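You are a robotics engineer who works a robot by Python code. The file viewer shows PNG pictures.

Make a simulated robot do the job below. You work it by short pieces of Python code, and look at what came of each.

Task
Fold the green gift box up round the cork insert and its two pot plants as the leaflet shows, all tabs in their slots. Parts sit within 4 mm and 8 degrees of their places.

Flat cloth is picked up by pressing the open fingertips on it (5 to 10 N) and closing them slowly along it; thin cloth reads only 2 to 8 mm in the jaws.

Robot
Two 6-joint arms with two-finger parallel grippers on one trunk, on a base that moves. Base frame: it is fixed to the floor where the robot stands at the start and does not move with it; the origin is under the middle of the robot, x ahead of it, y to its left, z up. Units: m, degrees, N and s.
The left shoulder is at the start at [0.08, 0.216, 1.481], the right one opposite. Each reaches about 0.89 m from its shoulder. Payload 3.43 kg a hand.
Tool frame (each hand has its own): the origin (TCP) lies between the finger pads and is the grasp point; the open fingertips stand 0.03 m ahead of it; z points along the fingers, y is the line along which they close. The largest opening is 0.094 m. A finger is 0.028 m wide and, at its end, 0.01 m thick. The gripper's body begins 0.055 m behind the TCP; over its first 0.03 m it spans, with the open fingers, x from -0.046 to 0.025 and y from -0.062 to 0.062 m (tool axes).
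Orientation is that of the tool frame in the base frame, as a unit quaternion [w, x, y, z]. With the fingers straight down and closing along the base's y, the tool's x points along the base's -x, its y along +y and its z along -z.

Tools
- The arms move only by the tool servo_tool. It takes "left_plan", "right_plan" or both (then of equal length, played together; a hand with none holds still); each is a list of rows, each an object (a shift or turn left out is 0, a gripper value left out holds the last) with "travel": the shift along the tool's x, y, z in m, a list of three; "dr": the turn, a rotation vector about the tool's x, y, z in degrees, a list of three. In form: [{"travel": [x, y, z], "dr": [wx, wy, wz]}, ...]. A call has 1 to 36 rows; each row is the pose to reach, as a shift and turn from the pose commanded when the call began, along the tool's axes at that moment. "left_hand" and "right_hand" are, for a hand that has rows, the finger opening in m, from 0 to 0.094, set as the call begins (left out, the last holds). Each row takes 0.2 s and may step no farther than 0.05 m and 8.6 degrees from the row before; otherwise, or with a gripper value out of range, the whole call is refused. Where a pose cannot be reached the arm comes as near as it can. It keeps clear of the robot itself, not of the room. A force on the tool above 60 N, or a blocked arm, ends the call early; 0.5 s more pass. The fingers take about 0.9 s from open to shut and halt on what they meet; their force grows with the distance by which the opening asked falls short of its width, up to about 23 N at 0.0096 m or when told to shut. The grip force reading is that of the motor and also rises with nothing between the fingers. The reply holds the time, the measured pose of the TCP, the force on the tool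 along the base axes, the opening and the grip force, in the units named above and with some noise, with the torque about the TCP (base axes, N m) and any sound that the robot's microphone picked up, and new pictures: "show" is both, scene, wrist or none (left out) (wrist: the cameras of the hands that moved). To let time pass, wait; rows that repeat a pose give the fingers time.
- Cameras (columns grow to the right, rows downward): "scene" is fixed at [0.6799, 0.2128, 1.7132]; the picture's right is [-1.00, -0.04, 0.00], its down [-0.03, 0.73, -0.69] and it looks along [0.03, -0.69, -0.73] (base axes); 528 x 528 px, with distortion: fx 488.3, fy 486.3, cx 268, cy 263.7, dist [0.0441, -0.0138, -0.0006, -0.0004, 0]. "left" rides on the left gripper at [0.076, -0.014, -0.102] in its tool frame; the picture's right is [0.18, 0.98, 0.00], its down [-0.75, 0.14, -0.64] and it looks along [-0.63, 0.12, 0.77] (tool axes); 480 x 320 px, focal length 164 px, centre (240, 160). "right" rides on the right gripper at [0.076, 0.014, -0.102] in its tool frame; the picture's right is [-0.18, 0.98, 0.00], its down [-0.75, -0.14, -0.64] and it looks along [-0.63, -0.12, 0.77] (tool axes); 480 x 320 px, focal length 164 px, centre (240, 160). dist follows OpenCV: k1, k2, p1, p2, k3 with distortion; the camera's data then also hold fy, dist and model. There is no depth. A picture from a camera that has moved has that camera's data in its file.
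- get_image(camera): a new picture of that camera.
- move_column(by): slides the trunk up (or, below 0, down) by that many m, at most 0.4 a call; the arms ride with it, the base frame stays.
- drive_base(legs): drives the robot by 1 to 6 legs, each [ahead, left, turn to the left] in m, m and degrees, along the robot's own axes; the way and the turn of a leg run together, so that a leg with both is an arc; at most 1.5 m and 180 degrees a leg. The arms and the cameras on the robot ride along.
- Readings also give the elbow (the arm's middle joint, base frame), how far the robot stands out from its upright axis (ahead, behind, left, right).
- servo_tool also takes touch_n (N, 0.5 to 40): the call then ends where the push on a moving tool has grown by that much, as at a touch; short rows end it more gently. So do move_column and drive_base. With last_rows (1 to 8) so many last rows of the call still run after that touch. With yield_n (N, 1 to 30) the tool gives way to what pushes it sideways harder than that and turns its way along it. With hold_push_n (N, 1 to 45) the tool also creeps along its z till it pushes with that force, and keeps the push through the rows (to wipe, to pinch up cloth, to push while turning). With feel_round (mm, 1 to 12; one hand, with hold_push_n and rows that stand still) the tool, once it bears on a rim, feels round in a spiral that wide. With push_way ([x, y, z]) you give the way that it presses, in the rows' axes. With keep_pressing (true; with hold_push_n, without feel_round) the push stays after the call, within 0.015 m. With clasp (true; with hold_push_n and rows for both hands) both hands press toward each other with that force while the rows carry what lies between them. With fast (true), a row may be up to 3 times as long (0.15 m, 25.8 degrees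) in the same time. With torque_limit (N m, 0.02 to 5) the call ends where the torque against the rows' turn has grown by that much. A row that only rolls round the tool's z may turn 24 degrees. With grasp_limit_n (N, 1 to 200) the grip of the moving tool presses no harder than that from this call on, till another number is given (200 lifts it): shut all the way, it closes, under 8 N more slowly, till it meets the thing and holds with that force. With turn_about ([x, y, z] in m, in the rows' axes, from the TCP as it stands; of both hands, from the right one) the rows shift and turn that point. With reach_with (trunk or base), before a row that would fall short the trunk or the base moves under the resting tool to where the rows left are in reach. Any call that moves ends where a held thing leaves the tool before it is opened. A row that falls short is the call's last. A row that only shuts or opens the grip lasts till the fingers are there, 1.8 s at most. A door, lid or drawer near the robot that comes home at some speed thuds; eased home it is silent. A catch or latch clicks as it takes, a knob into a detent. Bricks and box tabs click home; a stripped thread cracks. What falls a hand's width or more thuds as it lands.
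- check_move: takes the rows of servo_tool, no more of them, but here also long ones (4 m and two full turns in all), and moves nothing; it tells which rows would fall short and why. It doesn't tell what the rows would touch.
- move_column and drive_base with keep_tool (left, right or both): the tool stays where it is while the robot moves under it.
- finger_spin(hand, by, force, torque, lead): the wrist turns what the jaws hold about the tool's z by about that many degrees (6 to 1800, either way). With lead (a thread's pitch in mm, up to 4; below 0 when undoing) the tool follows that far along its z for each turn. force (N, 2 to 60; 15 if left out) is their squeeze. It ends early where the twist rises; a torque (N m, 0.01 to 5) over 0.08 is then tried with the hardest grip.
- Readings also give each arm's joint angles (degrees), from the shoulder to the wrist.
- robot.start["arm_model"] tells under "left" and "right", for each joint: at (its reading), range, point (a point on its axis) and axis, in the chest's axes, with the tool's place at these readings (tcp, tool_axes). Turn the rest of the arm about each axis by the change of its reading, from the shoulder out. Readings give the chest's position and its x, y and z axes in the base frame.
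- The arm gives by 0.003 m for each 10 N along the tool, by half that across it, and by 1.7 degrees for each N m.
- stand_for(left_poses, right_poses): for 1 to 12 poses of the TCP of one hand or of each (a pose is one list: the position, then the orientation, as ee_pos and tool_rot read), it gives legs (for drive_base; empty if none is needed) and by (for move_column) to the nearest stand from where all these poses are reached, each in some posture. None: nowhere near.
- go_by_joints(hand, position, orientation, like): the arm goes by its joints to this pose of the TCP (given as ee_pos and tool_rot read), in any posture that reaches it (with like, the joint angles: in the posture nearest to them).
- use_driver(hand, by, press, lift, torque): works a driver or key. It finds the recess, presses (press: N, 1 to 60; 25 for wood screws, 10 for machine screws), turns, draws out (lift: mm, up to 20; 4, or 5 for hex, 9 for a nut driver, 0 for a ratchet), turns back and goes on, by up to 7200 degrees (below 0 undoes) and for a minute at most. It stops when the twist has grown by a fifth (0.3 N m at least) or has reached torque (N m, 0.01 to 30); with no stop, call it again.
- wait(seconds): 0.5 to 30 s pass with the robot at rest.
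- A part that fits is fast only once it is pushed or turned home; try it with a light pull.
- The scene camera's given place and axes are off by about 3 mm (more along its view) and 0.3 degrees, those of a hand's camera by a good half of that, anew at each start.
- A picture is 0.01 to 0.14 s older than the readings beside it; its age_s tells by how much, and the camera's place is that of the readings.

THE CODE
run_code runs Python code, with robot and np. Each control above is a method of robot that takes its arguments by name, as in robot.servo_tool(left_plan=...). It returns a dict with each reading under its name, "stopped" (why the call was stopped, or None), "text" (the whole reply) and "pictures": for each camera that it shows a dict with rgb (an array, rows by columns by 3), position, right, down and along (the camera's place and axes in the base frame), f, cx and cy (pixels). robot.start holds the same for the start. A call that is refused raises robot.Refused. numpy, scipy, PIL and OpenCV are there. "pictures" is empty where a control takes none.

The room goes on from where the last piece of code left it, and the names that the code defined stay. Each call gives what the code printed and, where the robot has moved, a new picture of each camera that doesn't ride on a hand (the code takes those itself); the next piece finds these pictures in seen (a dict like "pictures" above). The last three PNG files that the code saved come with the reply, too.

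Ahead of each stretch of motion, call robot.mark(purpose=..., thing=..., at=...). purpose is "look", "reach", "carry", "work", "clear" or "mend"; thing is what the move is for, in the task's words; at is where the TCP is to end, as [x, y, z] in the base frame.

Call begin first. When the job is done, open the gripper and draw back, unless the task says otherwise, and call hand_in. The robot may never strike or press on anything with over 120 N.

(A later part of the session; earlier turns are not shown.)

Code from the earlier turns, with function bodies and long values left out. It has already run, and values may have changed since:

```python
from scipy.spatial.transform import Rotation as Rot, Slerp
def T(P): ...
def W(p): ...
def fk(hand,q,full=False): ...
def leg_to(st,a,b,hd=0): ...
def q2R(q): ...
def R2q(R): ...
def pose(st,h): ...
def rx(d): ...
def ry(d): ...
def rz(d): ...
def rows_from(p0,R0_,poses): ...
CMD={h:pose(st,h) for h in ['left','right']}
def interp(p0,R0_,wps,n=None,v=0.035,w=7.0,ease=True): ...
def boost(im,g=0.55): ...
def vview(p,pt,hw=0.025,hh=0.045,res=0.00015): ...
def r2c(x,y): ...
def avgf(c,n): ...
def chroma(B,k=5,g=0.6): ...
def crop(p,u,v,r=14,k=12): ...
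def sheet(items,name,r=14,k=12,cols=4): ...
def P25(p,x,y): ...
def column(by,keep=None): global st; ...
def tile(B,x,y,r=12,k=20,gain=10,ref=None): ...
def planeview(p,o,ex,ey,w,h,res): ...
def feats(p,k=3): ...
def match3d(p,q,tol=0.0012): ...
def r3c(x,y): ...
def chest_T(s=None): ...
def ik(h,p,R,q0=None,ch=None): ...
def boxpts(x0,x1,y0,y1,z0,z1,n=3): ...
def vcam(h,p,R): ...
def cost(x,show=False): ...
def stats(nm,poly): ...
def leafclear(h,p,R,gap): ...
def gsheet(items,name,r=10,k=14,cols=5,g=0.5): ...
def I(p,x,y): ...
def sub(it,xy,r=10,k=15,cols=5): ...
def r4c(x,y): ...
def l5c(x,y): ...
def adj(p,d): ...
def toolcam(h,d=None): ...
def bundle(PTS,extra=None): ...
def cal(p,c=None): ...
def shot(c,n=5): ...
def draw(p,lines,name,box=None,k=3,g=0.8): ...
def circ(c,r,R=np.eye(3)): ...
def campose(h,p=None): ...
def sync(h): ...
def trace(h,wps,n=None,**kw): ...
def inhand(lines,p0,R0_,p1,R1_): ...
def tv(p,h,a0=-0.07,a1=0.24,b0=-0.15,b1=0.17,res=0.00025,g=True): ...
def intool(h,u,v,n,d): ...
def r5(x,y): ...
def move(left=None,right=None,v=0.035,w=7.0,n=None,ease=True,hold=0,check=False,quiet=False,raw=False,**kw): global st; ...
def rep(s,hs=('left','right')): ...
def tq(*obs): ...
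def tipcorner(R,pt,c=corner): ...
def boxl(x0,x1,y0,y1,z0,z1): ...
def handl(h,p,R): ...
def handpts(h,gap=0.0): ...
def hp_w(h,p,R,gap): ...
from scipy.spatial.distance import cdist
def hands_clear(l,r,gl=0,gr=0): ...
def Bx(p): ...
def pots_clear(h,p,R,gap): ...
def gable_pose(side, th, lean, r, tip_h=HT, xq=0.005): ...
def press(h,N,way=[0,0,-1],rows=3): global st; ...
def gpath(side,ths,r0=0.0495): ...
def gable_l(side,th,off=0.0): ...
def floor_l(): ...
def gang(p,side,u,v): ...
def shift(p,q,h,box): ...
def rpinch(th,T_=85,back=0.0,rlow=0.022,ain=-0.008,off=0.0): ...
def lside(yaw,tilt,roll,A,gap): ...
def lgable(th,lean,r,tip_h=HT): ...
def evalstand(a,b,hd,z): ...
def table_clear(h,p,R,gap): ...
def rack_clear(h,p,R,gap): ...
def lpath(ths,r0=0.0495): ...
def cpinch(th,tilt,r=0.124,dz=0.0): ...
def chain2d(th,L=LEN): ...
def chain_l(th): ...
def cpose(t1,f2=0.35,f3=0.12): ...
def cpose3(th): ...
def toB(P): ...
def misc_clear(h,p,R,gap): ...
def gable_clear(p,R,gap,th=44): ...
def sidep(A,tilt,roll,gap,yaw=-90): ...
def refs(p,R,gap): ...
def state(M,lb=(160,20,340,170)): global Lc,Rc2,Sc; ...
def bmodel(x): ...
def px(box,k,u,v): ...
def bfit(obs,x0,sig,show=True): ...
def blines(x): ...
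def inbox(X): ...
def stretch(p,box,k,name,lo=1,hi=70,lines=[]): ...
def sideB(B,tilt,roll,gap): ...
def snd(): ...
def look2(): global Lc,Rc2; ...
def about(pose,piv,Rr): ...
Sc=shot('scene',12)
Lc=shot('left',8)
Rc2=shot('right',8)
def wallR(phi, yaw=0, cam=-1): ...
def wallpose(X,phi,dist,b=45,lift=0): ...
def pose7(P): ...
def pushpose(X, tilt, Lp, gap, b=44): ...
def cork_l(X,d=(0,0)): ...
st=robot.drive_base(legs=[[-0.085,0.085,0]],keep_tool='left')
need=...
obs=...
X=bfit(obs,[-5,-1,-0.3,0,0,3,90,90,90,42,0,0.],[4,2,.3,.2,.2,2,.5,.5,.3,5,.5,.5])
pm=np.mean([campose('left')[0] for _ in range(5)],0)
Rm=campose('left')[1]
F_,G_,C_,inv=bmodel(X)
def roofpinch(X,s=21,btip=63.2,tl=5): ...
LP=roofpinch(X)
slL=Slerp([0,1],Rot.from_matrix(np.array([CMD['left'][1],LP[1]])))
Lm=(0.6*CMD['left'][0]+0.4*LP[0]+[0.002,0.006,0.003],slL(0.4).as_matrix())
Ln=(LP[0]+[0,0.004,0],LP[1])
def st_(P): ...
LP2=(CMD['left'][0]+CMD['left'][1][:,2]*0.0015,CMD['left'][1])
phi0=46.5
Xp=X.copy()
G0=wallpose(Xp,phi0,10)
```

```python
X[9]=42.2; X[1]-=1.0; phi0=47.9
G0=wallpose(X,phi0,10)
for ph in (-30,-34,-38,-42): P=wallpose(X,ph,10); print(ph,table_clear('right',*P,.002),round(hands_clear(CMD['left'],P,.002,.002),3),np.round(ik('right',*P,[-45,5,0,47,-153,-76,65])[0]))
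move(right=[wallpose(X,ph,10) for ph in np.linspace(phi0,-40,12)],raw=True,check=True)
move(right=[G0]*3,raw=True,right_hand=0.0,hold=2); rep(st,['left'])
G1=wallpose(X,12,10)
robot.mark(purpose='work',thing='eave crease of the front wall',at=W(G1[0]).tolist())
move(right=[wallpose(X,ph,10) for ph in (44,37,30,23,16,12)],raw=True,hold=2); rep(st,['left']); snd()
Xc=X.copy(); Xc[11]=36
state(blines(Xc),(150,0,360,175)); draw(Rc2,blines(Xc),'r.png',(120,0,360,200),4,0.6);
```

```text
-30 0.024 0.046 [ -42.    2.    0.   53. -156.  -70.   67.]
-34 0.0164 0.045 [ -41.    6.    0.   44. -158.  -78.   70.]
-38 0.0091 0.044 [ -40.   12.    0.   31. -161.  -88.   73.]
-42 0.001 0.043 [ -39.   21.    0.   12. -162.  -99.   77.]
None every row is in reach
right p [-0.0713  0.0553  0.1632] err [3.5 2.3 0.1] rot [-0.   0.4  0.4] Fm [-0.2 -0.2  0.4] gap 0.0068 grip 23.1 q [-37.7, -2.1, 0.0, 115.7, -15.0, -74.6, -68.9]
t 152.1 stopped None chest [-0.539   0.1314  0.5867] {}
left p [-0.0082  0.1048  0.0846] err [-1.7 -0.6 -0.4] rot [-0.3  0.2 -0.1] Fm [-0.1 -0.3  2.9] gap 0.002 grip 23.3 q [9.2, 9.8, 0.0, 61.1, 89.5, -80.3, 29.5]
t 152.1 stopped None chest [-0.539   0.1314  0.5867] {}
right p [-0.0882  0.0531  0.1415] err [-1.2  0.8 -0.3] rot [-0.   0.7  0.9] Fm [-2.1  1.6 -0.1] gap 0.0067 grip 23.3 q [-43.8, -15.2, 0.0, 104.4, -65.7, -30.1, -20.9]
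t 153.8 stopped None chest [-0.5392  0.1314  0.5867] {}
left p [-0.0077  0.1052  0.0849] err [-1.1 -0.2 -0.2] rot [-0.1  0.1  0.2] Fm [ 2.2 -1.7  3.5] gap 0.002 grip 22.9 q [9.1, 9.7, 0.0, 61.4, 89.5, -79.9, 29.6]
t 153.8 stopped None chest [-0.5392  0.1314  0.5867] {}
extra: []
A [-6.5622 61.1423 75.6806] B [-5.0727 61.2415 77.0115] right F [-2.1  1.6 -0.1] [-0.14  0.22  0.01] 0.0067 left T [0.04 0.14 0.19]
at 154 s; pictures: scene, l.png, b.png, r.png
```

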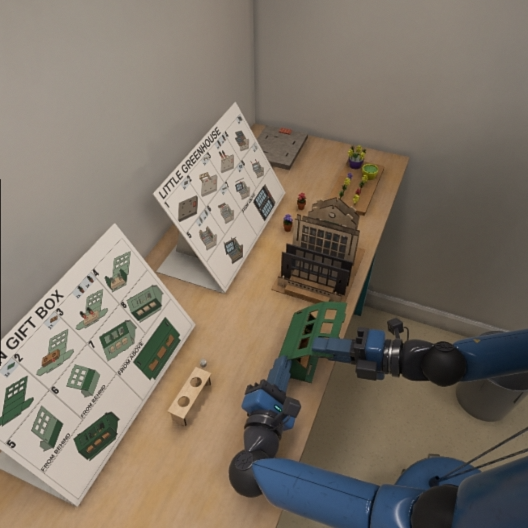

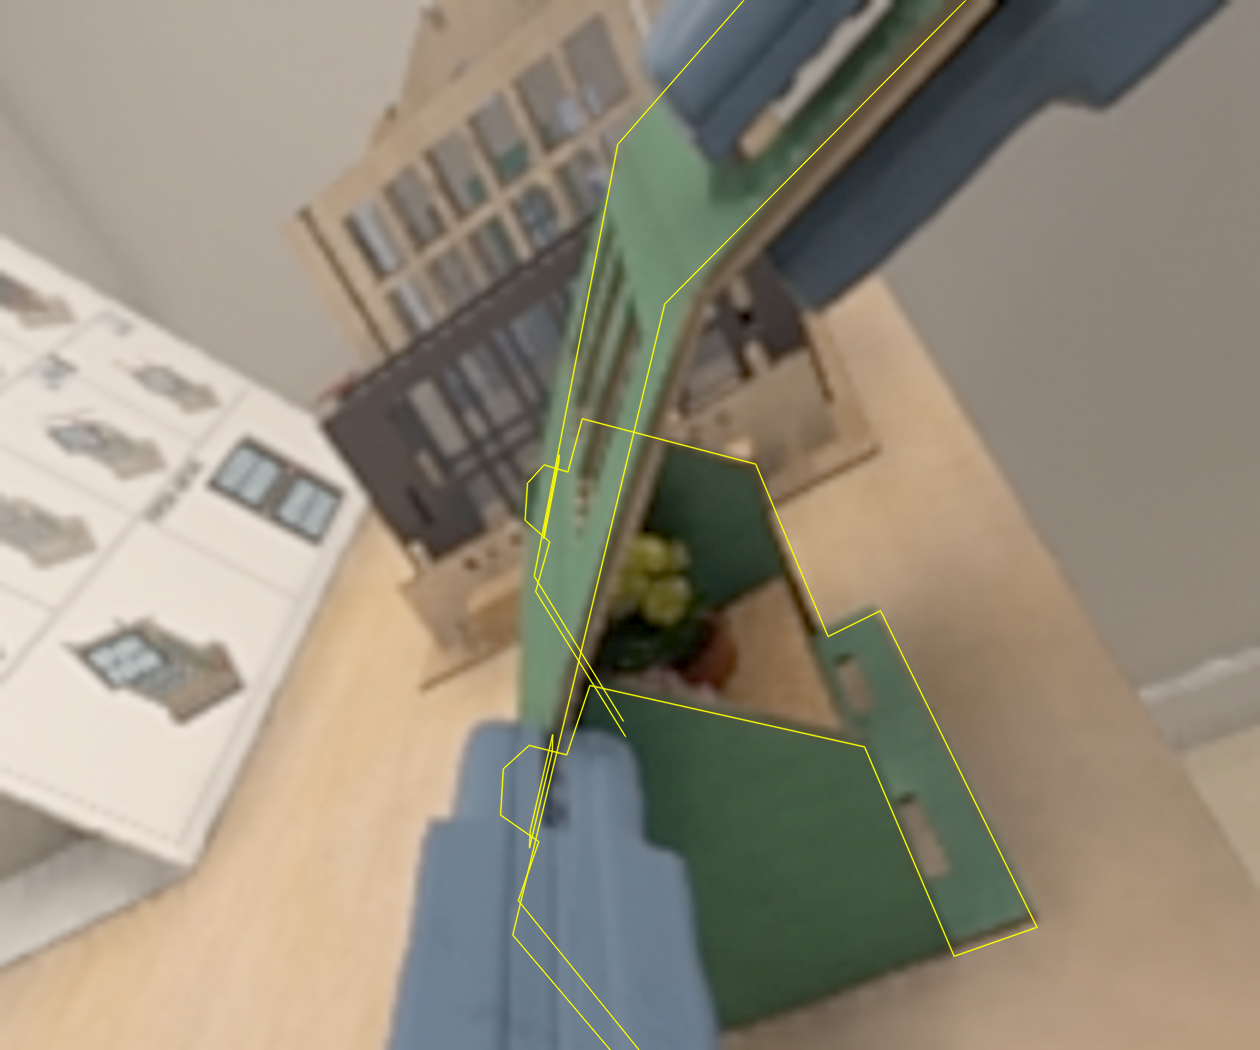

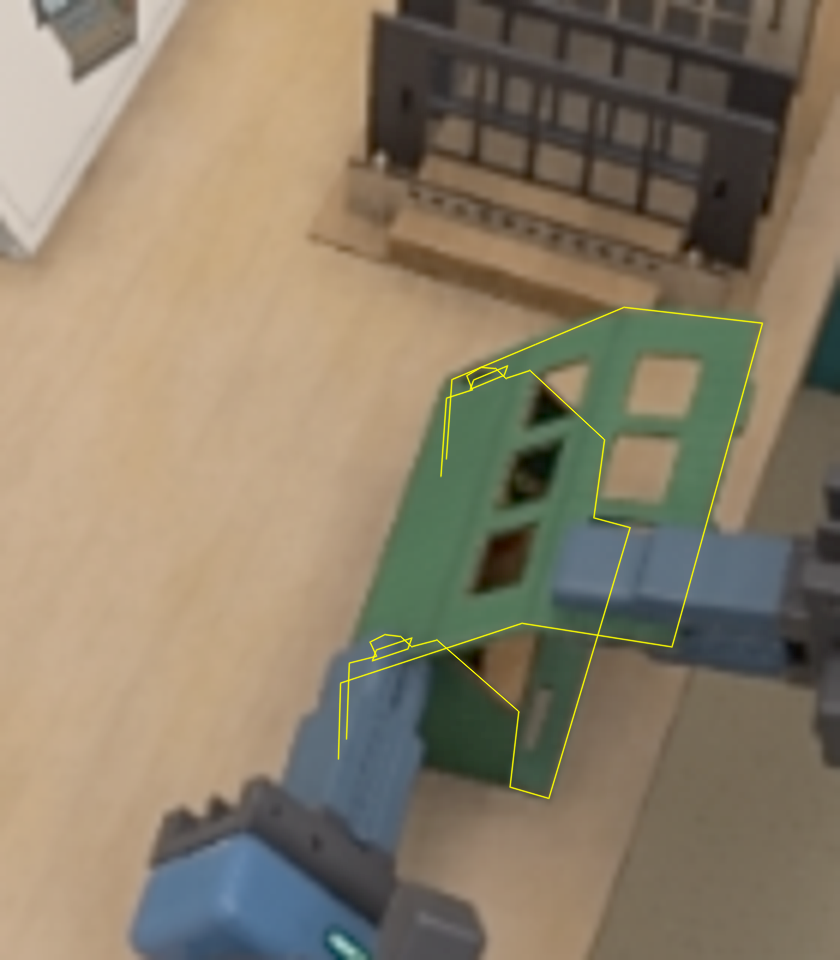

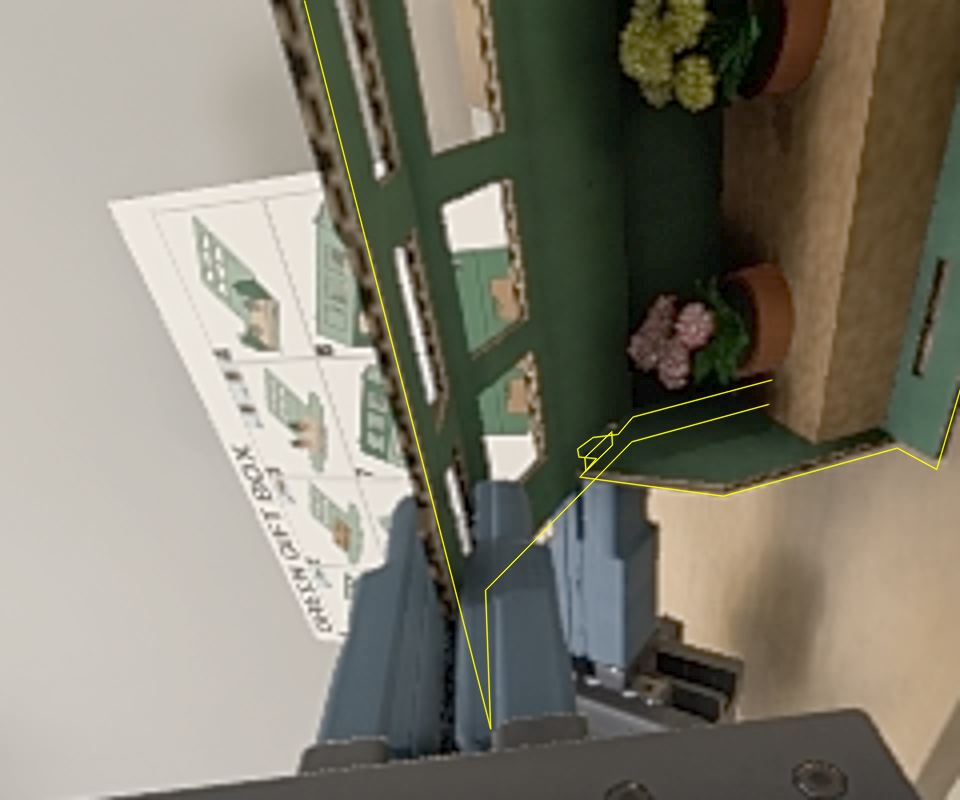

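```python
Xe=X.copy(); Xe[10]=-3
ps=[wallpose(Xe if i>0 else X,ph,10) for i,ph in enumerate((8,1,-6,-13,-20,-27,-32,-35))]
print(table_clear('right',*ps[-1],.007))
if move(right=ps,raw=True,check=True):
    robot.mark(purpose='work',thing='eave crease of the front wall',at=W(ps[-1][0]).tolist())
    move(right=ps,raw=True,hold=2); rep(st,['left']); snd()
    Xc=Xe.copy(); Xc[11]=86
    state(blines(Xc),(150,0,360,175)); draw(Rc2,blines(Xc),'r.png',(120,0,420,240),3,0.6);
```

```text
0.0148
None every row is in reach
right p [-0.0811  0.0545  0.11  ] err [-2.2  1.8 -2. ] rot [-0.1  0.7  0.9] Fm [-5.7 -0.2  2.4] gap 0.0067 grip 23.3 q [-40.5, 6.0, 0.0, 43.4, -159.5, -78.4, 71.2]
t 155.9 stopped None chest [-0.5394  0.1312  0.5867] {}
left p [-0.006   0.1051  0.085 ] err [ 0.5 -0.4 -0. ] rot [-0.1  0.1  0.3] Fm [ 5.1 -1.2  1.8] gap 0.002 grip 23.6 q [9.1, 9.8, 0.0, 61.2, 89.5, -79.9, 29.5]
t 155.9 stopped None chest [-0.5394  0.1312  0.5867] {}
extra: []
A [-4.8736 61.033  75.8504] B [-3.3857 61.1357 77.183 ] right F [-5.7 -0.2  2.4] [-0.01 -0.01  0.09] 0.0067 left T [-0.    0.19  0.19]
at 156 s; pictures: scene, l.png, b.png, r.png
```

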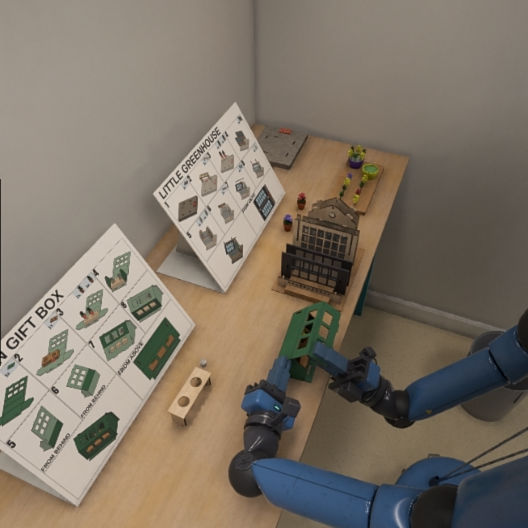

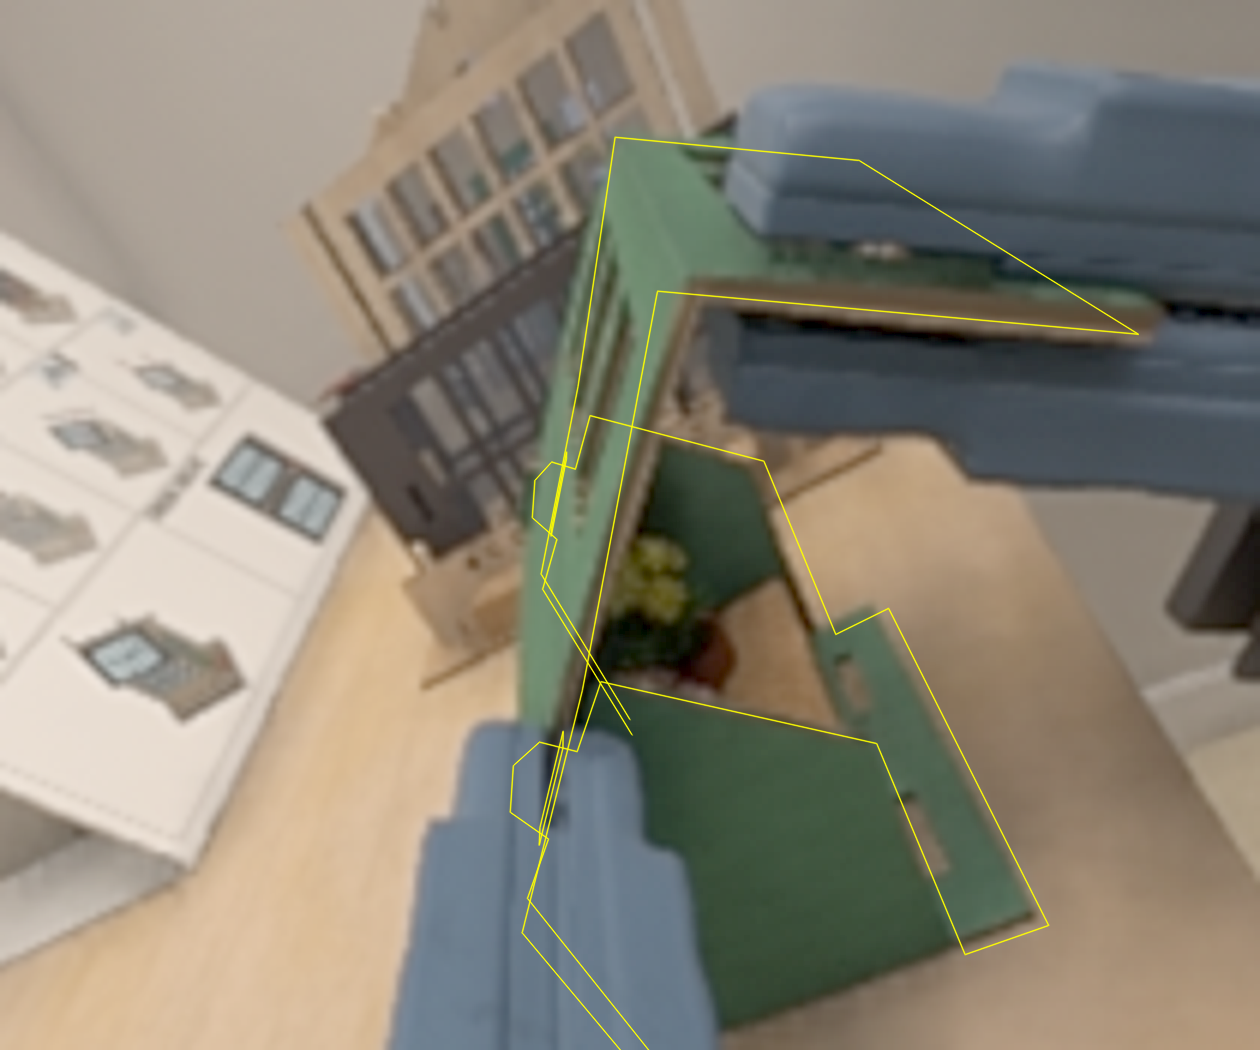

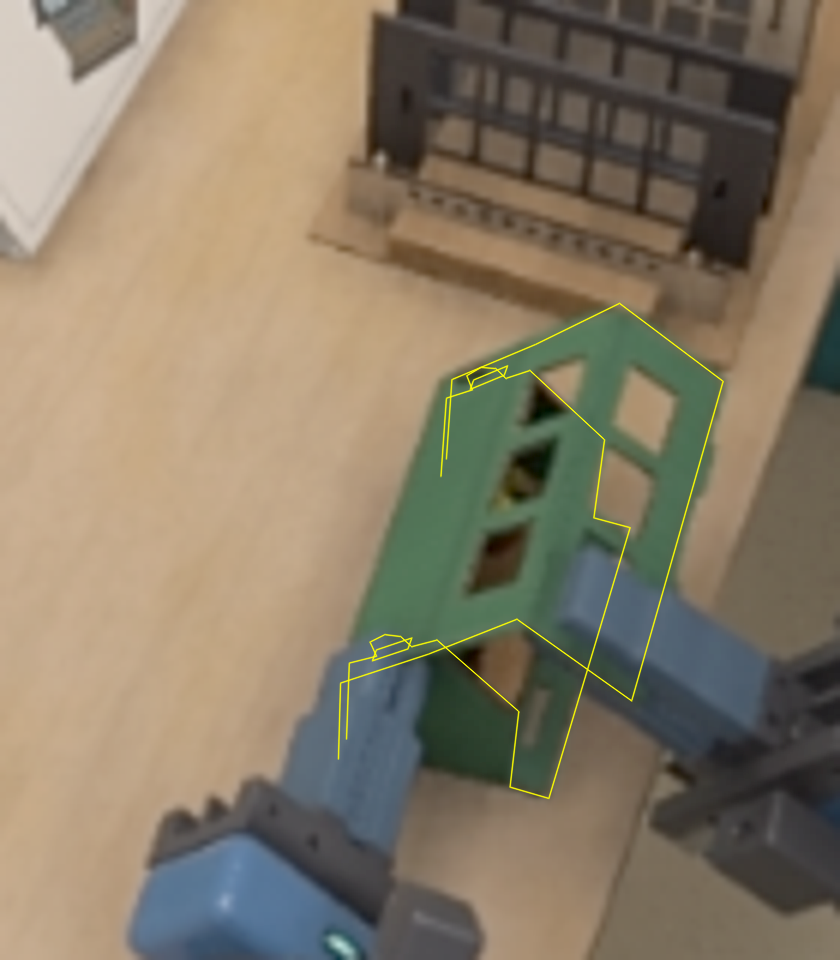

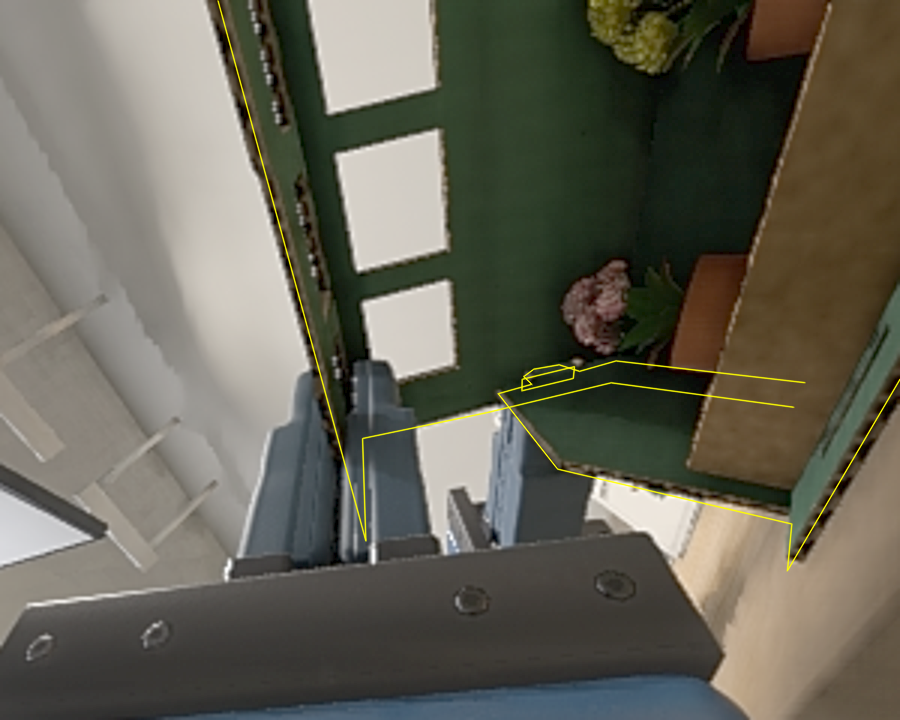

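```python
ps=[wallpose(X,ph,d) for ph,d in ((-33,10),(-29,10),(-24,14),(-18,26),(-12,40),(-6,54),(-1,62))]
if move(right=ps,raw=True,check=True):
    robot.mark(purpose='clear',thing='front wall of the green gift box',at=W(ps[-1][0]).tolist())
    move(right=ps,raw=True,right_hand=0.037); rep(st,['left']); snd()
    Xc=X.copy(); Xc[11]=36
    state(blines(Xc),(150,0,360,175)); draw(Rc2,blines(Xc),'r.png',(120,0,420,240),3,0.6);
```

```text
None every row is in reach
right p [-0.1397  0.0493  0.132 ] err [ 0.1 -0.3  0.1] rot [0.3 0.5 0.4] F [-0.  -0.9  0.5] gap 0.0371 grip 0.1 q [-51.6, -20.6, 0.0, 98.3, -107.1, -38.3, 21.2]
t 157.7 stopped None chest [-0.5394  0.1312  0.5867] {}
left p [-0.008   0.1049  0.0853] err [-1.5 -0.6  0.2] rot [-0.3 -0.   0. ] F [2.  1.1 2.9] gap 0.002 grip 23.3 q [9.2, 9.8, 0.0, 61.1, 89.6, -80.2, 29.3]
t 157.7 stopped None chest [-0.5394  0.1312  0.5867] {}
extra: []
A [-7.084  60.8206 76.134 ] B [-5.5975 60.9178 77.4684] right F [-0.  -0.9  0.5] [ 0.04  0.   -0.01] 0.0371 left T [-0.08  0.12  0.07]
at 158 s; pictures: scene, l.png, b.png, r.png
```

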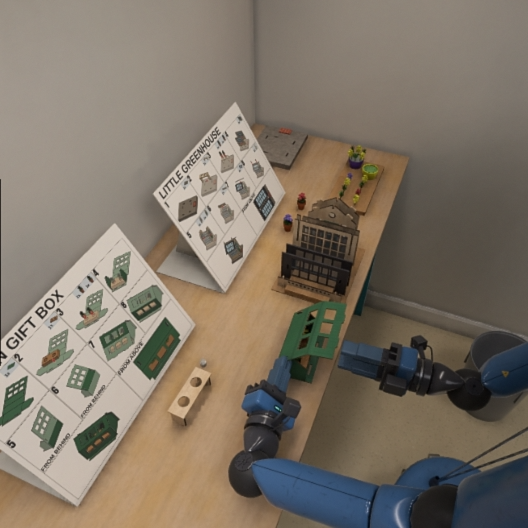

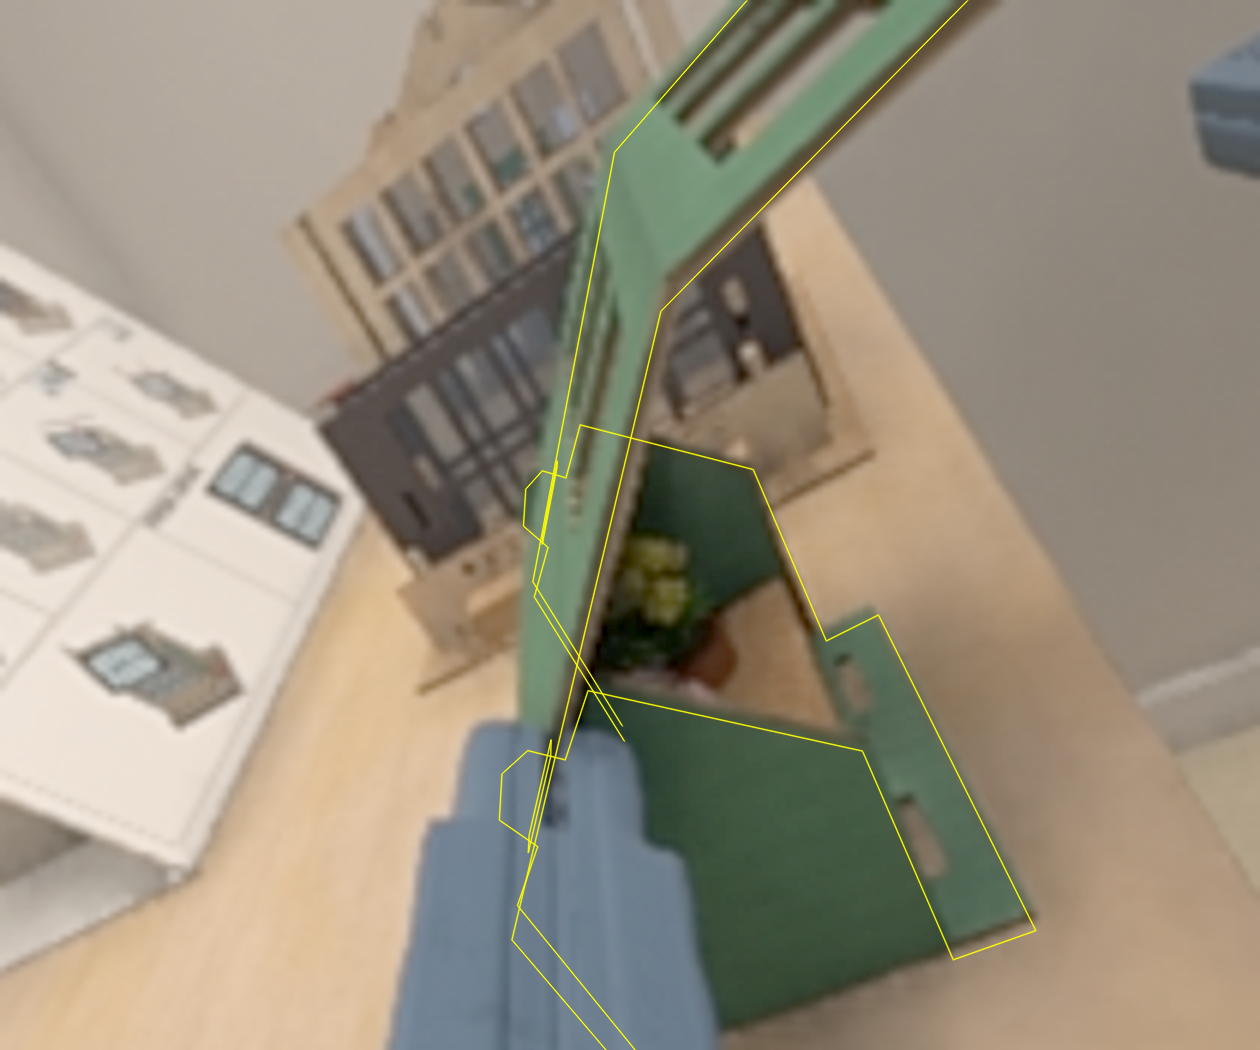

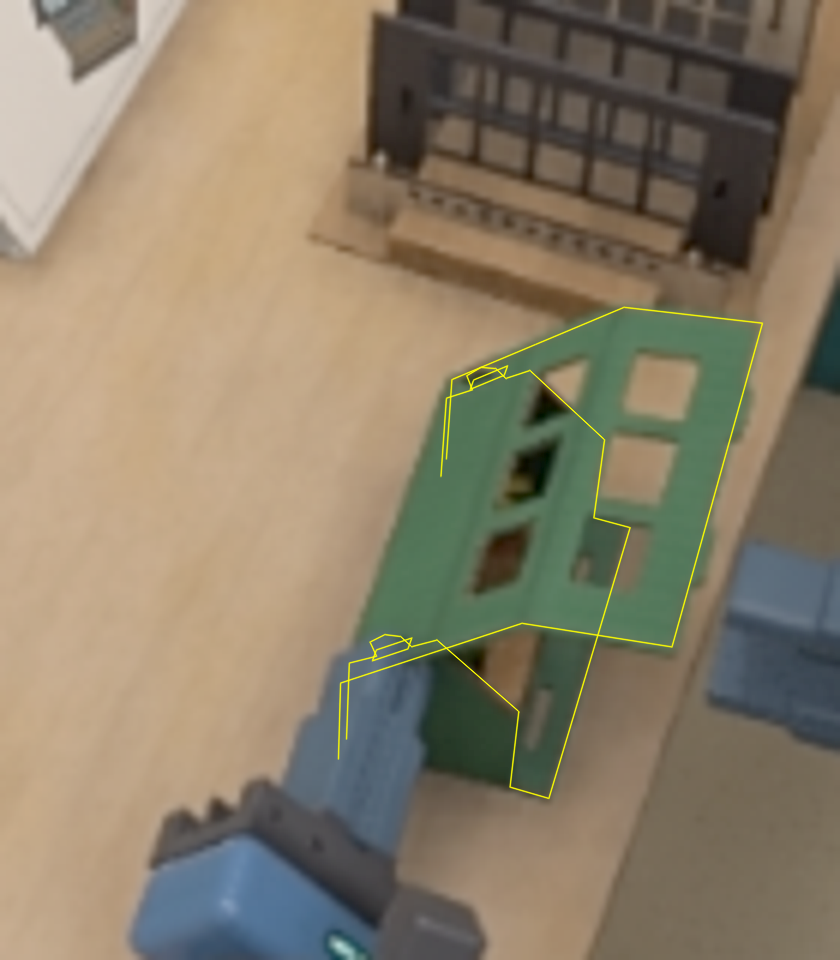

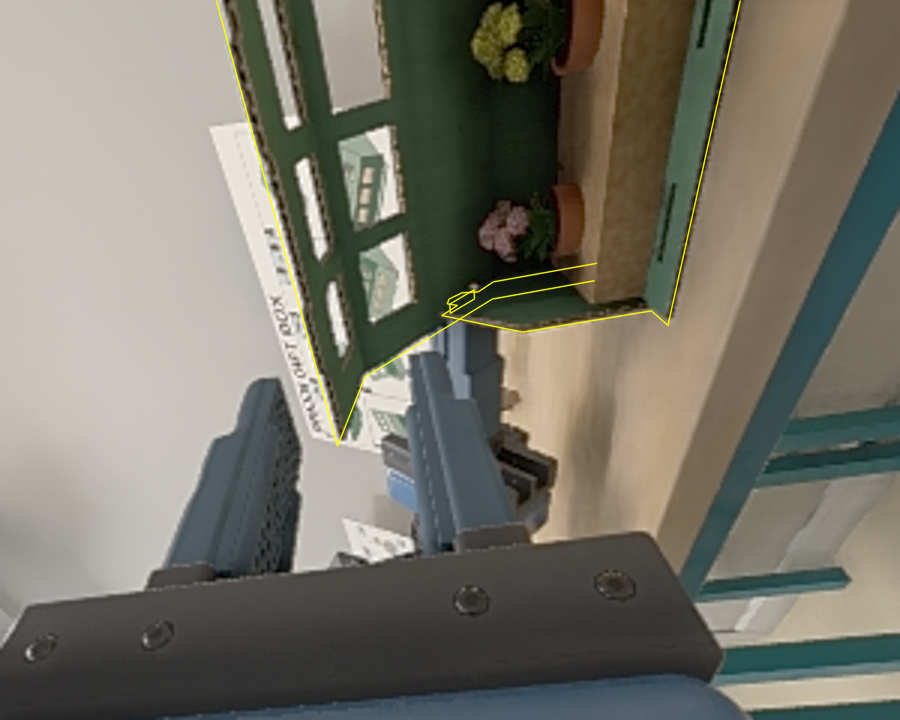

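```python
def tipL(sig,th4,psi,d=29,extra=0):
    ph=np.radians(sig-th4); s=np.radians(sig); e=np.array([0.4,83.3])+45*np.array([-np.cos(s),np.sin(s)])
    w=np.array([-np.cos(ph),np.sin(ph)]); n=np.array([np.sin(ph),np.cos(ph)]); g=np.radians(psi)-ph
    return e+d*w+n*(2+max(0,8.5*np.cos(g))+extra), e, e+52*w
def pp(sig,th4,psi,d=29,extra=0): return pushpose(X,90-psi,tipL(sig,th4,psi,d,extra)[0],.037,b=45)
way=[pushpose(X,78,(-94,122),.037,45),pushpose(X,66,(-90,146),.037,45),pp(47.8,37,32,29,9)]
arc=[(47.8,37,33),(40,38,32),(30,40,29),(20,41,26),(10,42,23),(0,43,20),(-10,44,17),(-19,45,14),(-26,46,12),(-29,46,11)]
for a in arc: print(a,[np.round(v,1) for v in tipL(*a)],table_clear('right',*pp(*a),.037),round(hands_clear(CMD['left'],pp(*a),.002,.037),3))
ps=interp(*CMD['right'],way,8,v=0.02)+[pp(*a) for a in arc]
F_,G_,C_,inv=bmodel(Xc); Q=np.array([C_(k,s,b) for k in (2,3) for s in np.linspace(0,52 if k==3 else 45,20) for b in np.linspace(20,68,20)])
print([round((cdist(hp_w('right',*P,.037)[0],Q)-hp_w('right',*P,.037)[1][:,None]).min(),3) for P in ps[:10]])
if move(right=ps,raw=True,check=True):
    robot.mark(purpose='work',thing='front roof of the green gift box',at=W(ps[-1][0]).tolist())
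    move(right=ps,raw=True,hold=2); rep(st,['left']); snd()
    Xc=X.copy(); Xc[10]=47.8+29; Xc[11]=46
    state(blines(Xc),(200,40,380,190)); draw(Rc2,blines(Xc),'r.png',(140,0,360,180),5,0.6);
```

```text
(47.8, 37, 33) [array([-56.5, 131.8]), array([-29.8, 116.6]), array([-80.9, 126.4])] 0.1251 0.082
(40, 38, 32) [array([-62.7, 122.6]), array([-34.1, 112.2]), array([-86., 114.])] 0.1159 0.081
(30, 40, 29) [array([-68.6, 109.2]), array([-38.6, 105.8]), array([-89.8,  96.8])] 0.1022 0.079
(20, 41, 26) [array([-71.8,  95.6]), array([-41.9,  98.7]), array([-90.4,  80.1])] 0.0883 0.075
(10, 42, 23) [array([-72.2,  81.6]), array([-43.9,  91.1]), array([-88. ,  63.6])] 0.0741 0.072
(0, 43, 20) [array([-69.8,  67.8]), array([-44.6,  83.3]), array([-82.6,  47.8])] 0.0602 0.066
(-10, 44, 17) [array([-64.8,  54.8]), array([-43.9,  75.5]), array([-74.5,  33.4])] 0.047 0.058
(-19, 45, 14) [array([-58.2,  44.2]), array([-42.1,  68.6]), array([-64.9,  21.9])] 0.0363 0.05
(-26, 46, 12) [array([-51.8,  36.9]), array([-40. ,  63.6]), array([-56.1,  14.1])] 0.0281 0.044
(-29, 46, 11) [array([-49. ,  34.1]), array([-39. ,  61.5]), array([-52.4,  11.3])] 0.025 0.041
[np.float64(0.016), np.float64(0.018), np.float64(0.014), np.float64(0.014), np.float64(0.017), np.float64(0.008), np.float64(0.009), np.float64(0.009), np.float64(0.001), np.float64(0.001)]
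None every row is in reach
right p [-0.0932  0.0525  0.0748] err [1.  0.5 0. ] rot [0.3 0.4 0.5] Fm [-1.8 -0.   0.8] gap 0.037 grip 0.0 q [-45.0, -13.3, 0.0, 89.8, -90.9, -28.8, 7.8]
t 161.8 stopped None chest [-0.5394  0.1314  0.5867] {}
left p [-0.0082  0.1049  0.0849] err [-1.7 -0.6 -0.1] rot [-0.2 -0.   0.1] Fm [ 1.8 -0.1  2.7] gap 0.002 grip 23.2 q [9.2, 9.8, 0.0, 61.1, 89.5, -80.2, 29.3]
t 161.8 stopped None chest [-0.5394  0.1314  0.5867] {}
extra: []
A [-7.229  60.8037 75.7655] B [-5.7431 60.9014 77.1006] right F [-1.8 -0.   0.8] [-0.03  0.01 -0.02] 0.037 left T [-0.08  0.12  0.08]
at 162 s; pictures: scene, l.png, b.png, r.png
```

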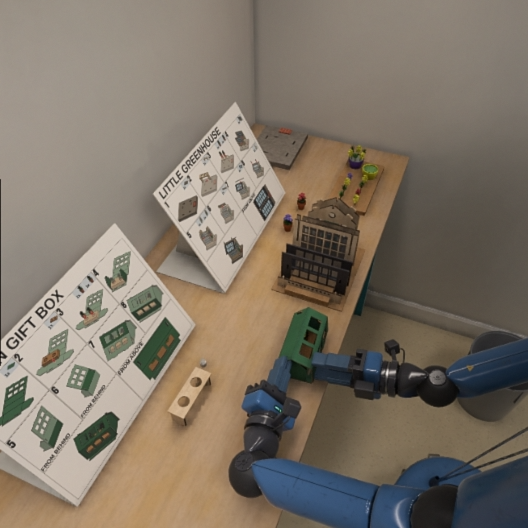

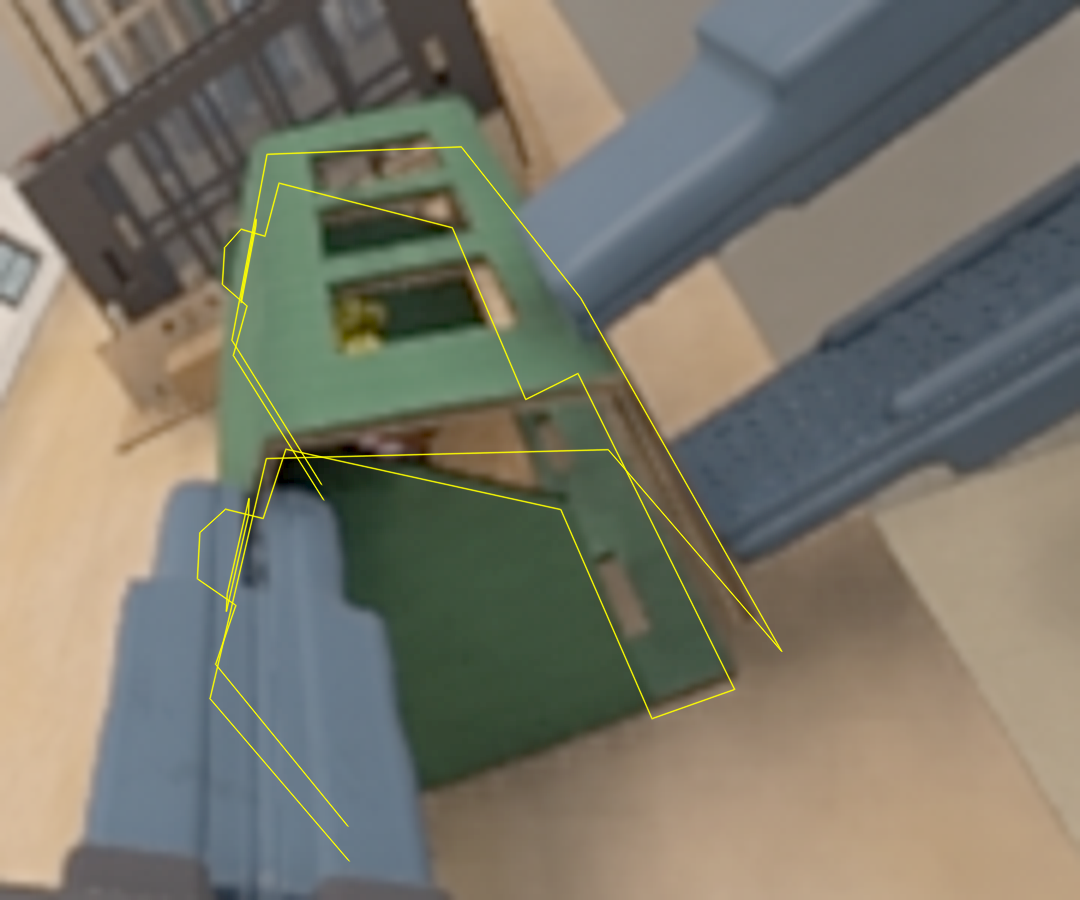

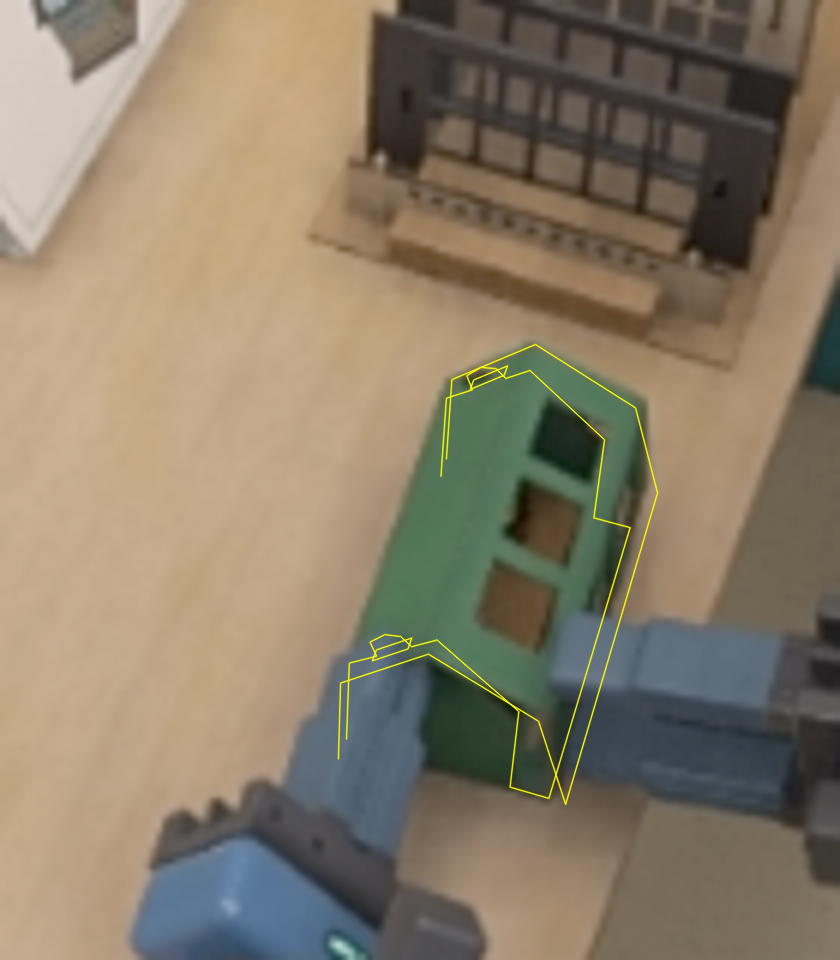

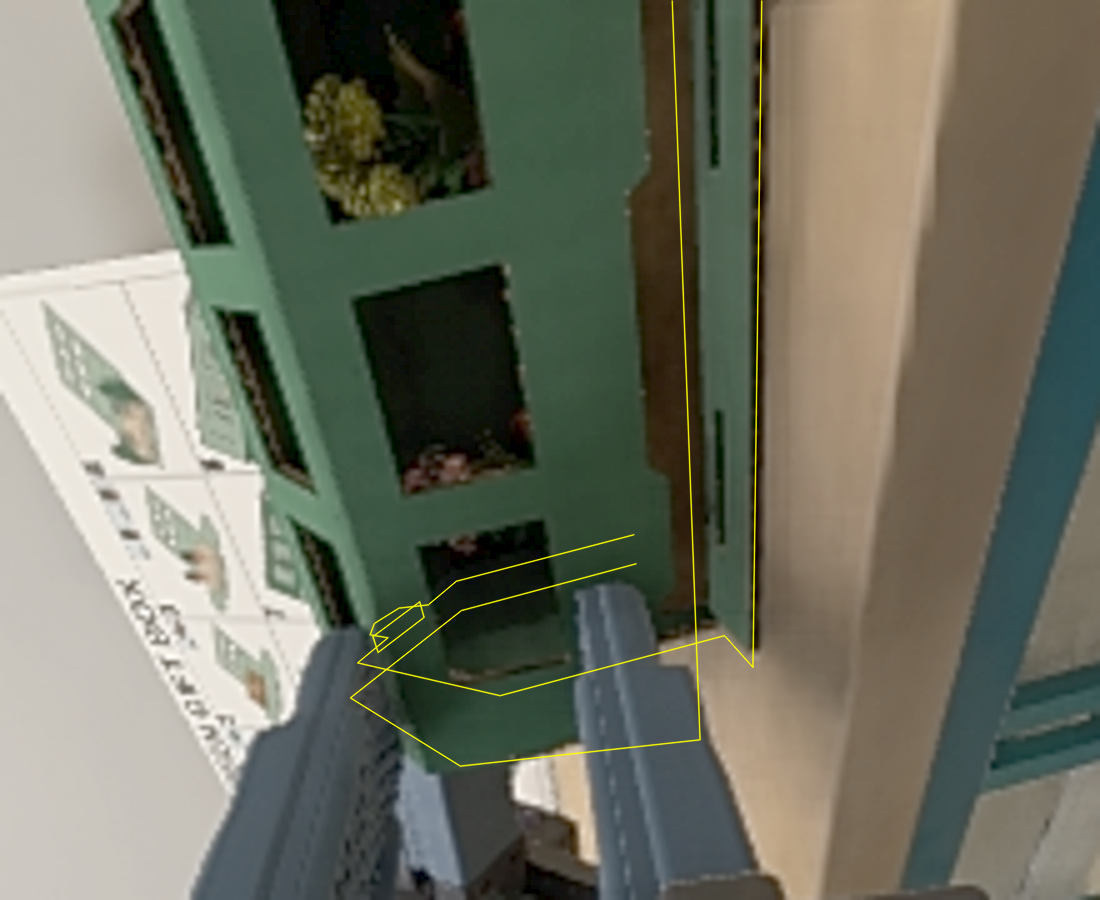

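```python
LL=[50,45.3,45.3,48]
obs=[(Lc,(200,40),6,[(('F',-44,60,0),735,672),(('F',-30,60,0),655,705),(('G',1,-30,49.5,2),563,505),(('C',2,0,68.5,1),270,445),(('C',3,0,68.5,1),615,385),(('C',3,48,68.5,1),745,615),(('C',2,0,-68.5,2),256,140),(('C',3,0,-68.5,2),465,95)]),
 (Rc2,(140,0),5,[(('F',-44,60,0),754,655),(('C',3,0,68.5,2),428,772),(('C',3,48,17,2),648,466),(('C',3,48,-17,2),628,193),(('F',-32.2,17,0),719,410),(('F',-32.2,43,0),721,543),(('F',-32.2,-17,0),715,168)])]
x0=X.copy(); x0[10]=68; x0[11]=60
Xc=bfit(obs,x0,[1,1,.3,.2,.2,.5,.5,.5,.3,.5,10,10])
def rstate(Xc):
    F_,G_,C_,inv=bmodel(Xc); p,R=campose('right'); g=st['right_finger_gap']
    print('ridge',inv(C_(2,0,0)),'eave out',inv(C_(3,0,0,2)),'edge',inv(C_(3,48,0,1)),'tab',inv(C_(3,51.5,0,1)))
    print('lower',inv(p+R@[0,g/2,0.03]),'upper',inv(p+R@[0,-g/2,0.03]))
rstate(Xc)
draw(Lc,blines(Xc),'l.png',(220,40,360,180),7,0.6);
```

```text
x [-4.5 -3.4 -0.3 -0.1  0.2  4.1 90.2 90.1 89.6 42.1 69.8 61.9] cam [ 0.1 -0.7  0.1  0.6 -1.3  0.5]
left ('F', -44, 60, 0) [-0.6  0.5]
left ('F', -30, 60, 0) [-0.9 -0. ]
left ('G', 1, -30, 49.5, 2) [-0.3 -0.1]
left ('C', 2, 0, 68.5, 1) [-1.1 -1.5]
left ('C', 3, 0, 68.5, 1) [ 1.4 -0.1]
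left ('C', 3, 48, 68.5, 1) [0.7 0.8]
left ('C', 2, 0, -68.5, 2) [ 0.6 -0.2]
left ('C', 3, 0, -68.5, 2) [0.1 1.6]
right ('F', -44, 60, 0) [-0.7 -0.7]
right ('C', 3, 0, 68.5, 2) [0.2 0.6]
right ('C', 3, 48, 17, 2) [-0.5 -0.7]
right ('C', 3, 48, -17, 2) [-0.5  1.6]
right ('F', -32.2, 17, 0) [ 0.7 -0.7]
right ('F', -32.2, 43, 0) [0.8 0.9]
right ('F', -32.2, -17, 0) [ 0.7 -0.8]
ridge [ 0.539   0.     83.8381] eave out [-43.5951  -0.      67.4658] edge [-48.1529   0.      19.6722] tab [-48.5577   0.      16.1957]
lower [-47.7945  48.1819  33.9559] upper [-40.6544  47.9139  70.2595]
at 162 s; pictures: l.png
```

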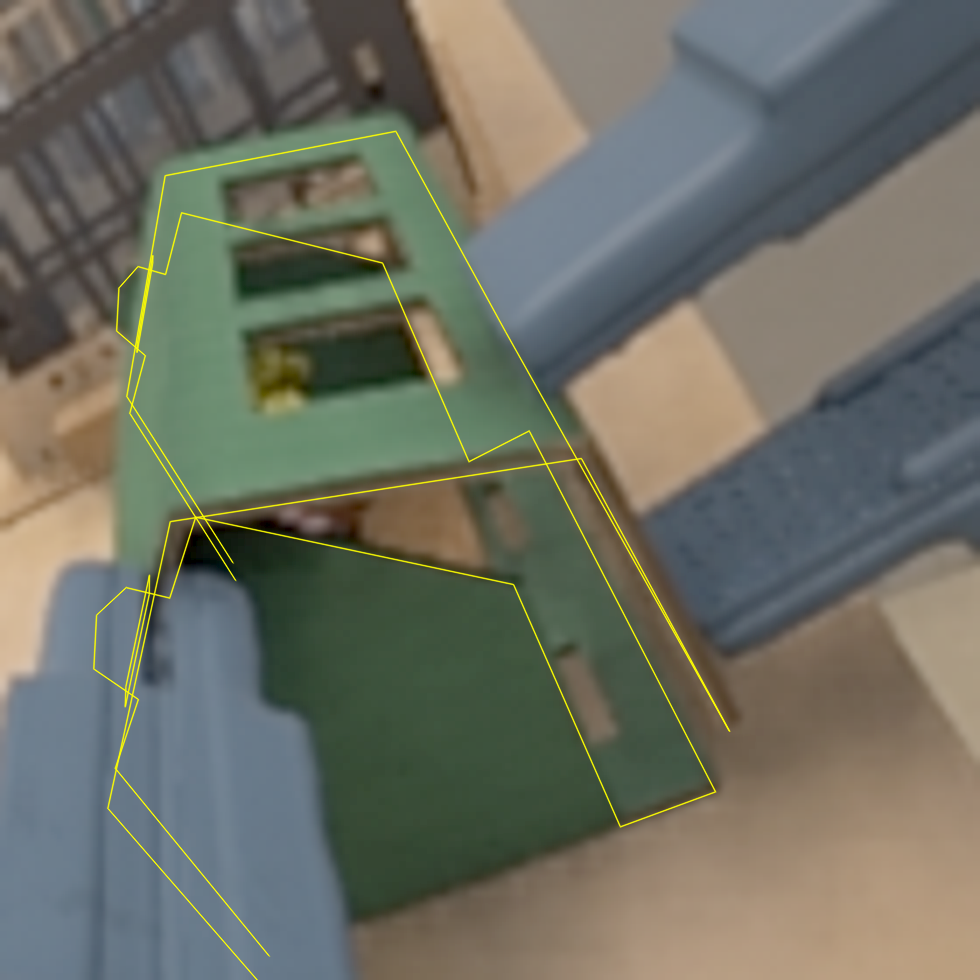

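```python
def pq(a,h,psi): return pushpose(X,90-psi,(a-1.2,h),.037,b=45)   # a, h as measured in the fitted box frame
ps=[pq(-46.5,32,11),pq(-43.5,28,10.5),pq(-40,24.8,9.5),pq(-36.5,23.3,8),pq(-34.3,22.8,7)]
print([table_clear('right',*P,.037) for P in ps],hands_clear(CMD['left'],ps[-1],.002,.037))
if move(right=ps+[pq(-32,14,7)],raw=True,check=True):
    robot.mark(purpose='work',thing='front wall of the green gift box',at=W(ps[-1][0]).tolist())
    move(right=ps,raw=True,hold=2); rep(st,['left']); snd()
    state([],(230,50,350,180)); stretch(Rc2,(180,0,340,170),6,'r.png',hi=60); stretch(Lc,(230,50,350,180),8,'l.png',hi=60); rstate(Xc)
```

```text
[0.0228, 0.0187, 0.0151, 0.013, 0.0121] 0.029713415220653128
None every row is in reach
right p [-0.0828  0.0539  0.0633] err [-0.5  1.2  1.7] rot [0.  0.2 0.6] Fm [-3.4 -0.9  0. ] gap 0.0368 grip 0.9 q [-44.0, -10.6, 0.0, 82.2, -108.0, -29.8, 24.5]
t 163.2 stopped None chest [-0.5394  0.1314  0.5867] {}
left p [-0.0079  0.1052  0.0845] err [-1.3 -0.3 -0.5] rot [-0.2 -0.1  0.1] Fm [2.6 0.3 2.7] gap 0.002 grip 22.9 q [9.2, 9.8, 0.0, 61.2, 89.5, -80.1, 29.3]
t 163.2 stopped None chest [-0.5394  0.1314  0.5867] {}
extra: []
A [-6.8746 61.1375 75.3831] B [-5.3897 61.2362 76.7193] right F [-3.4 -0.9  0. ] [ 0.   -0.01 -0.03] 0.0368 left T [-0.11  0.09  0.11]
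ridge [ 0.539   0.     83.8381] eave out [-43.5951  -0.      67.4658] edge [-48.1529   0.      19.6722] tab [-48.5577   0.      16.1957]
lower [-35.6135  48.8587  24.5325] upper [-31.1314  48.7997  61.0585]
at 163 s; pictures: scene, b.png, r.png, l.png
```

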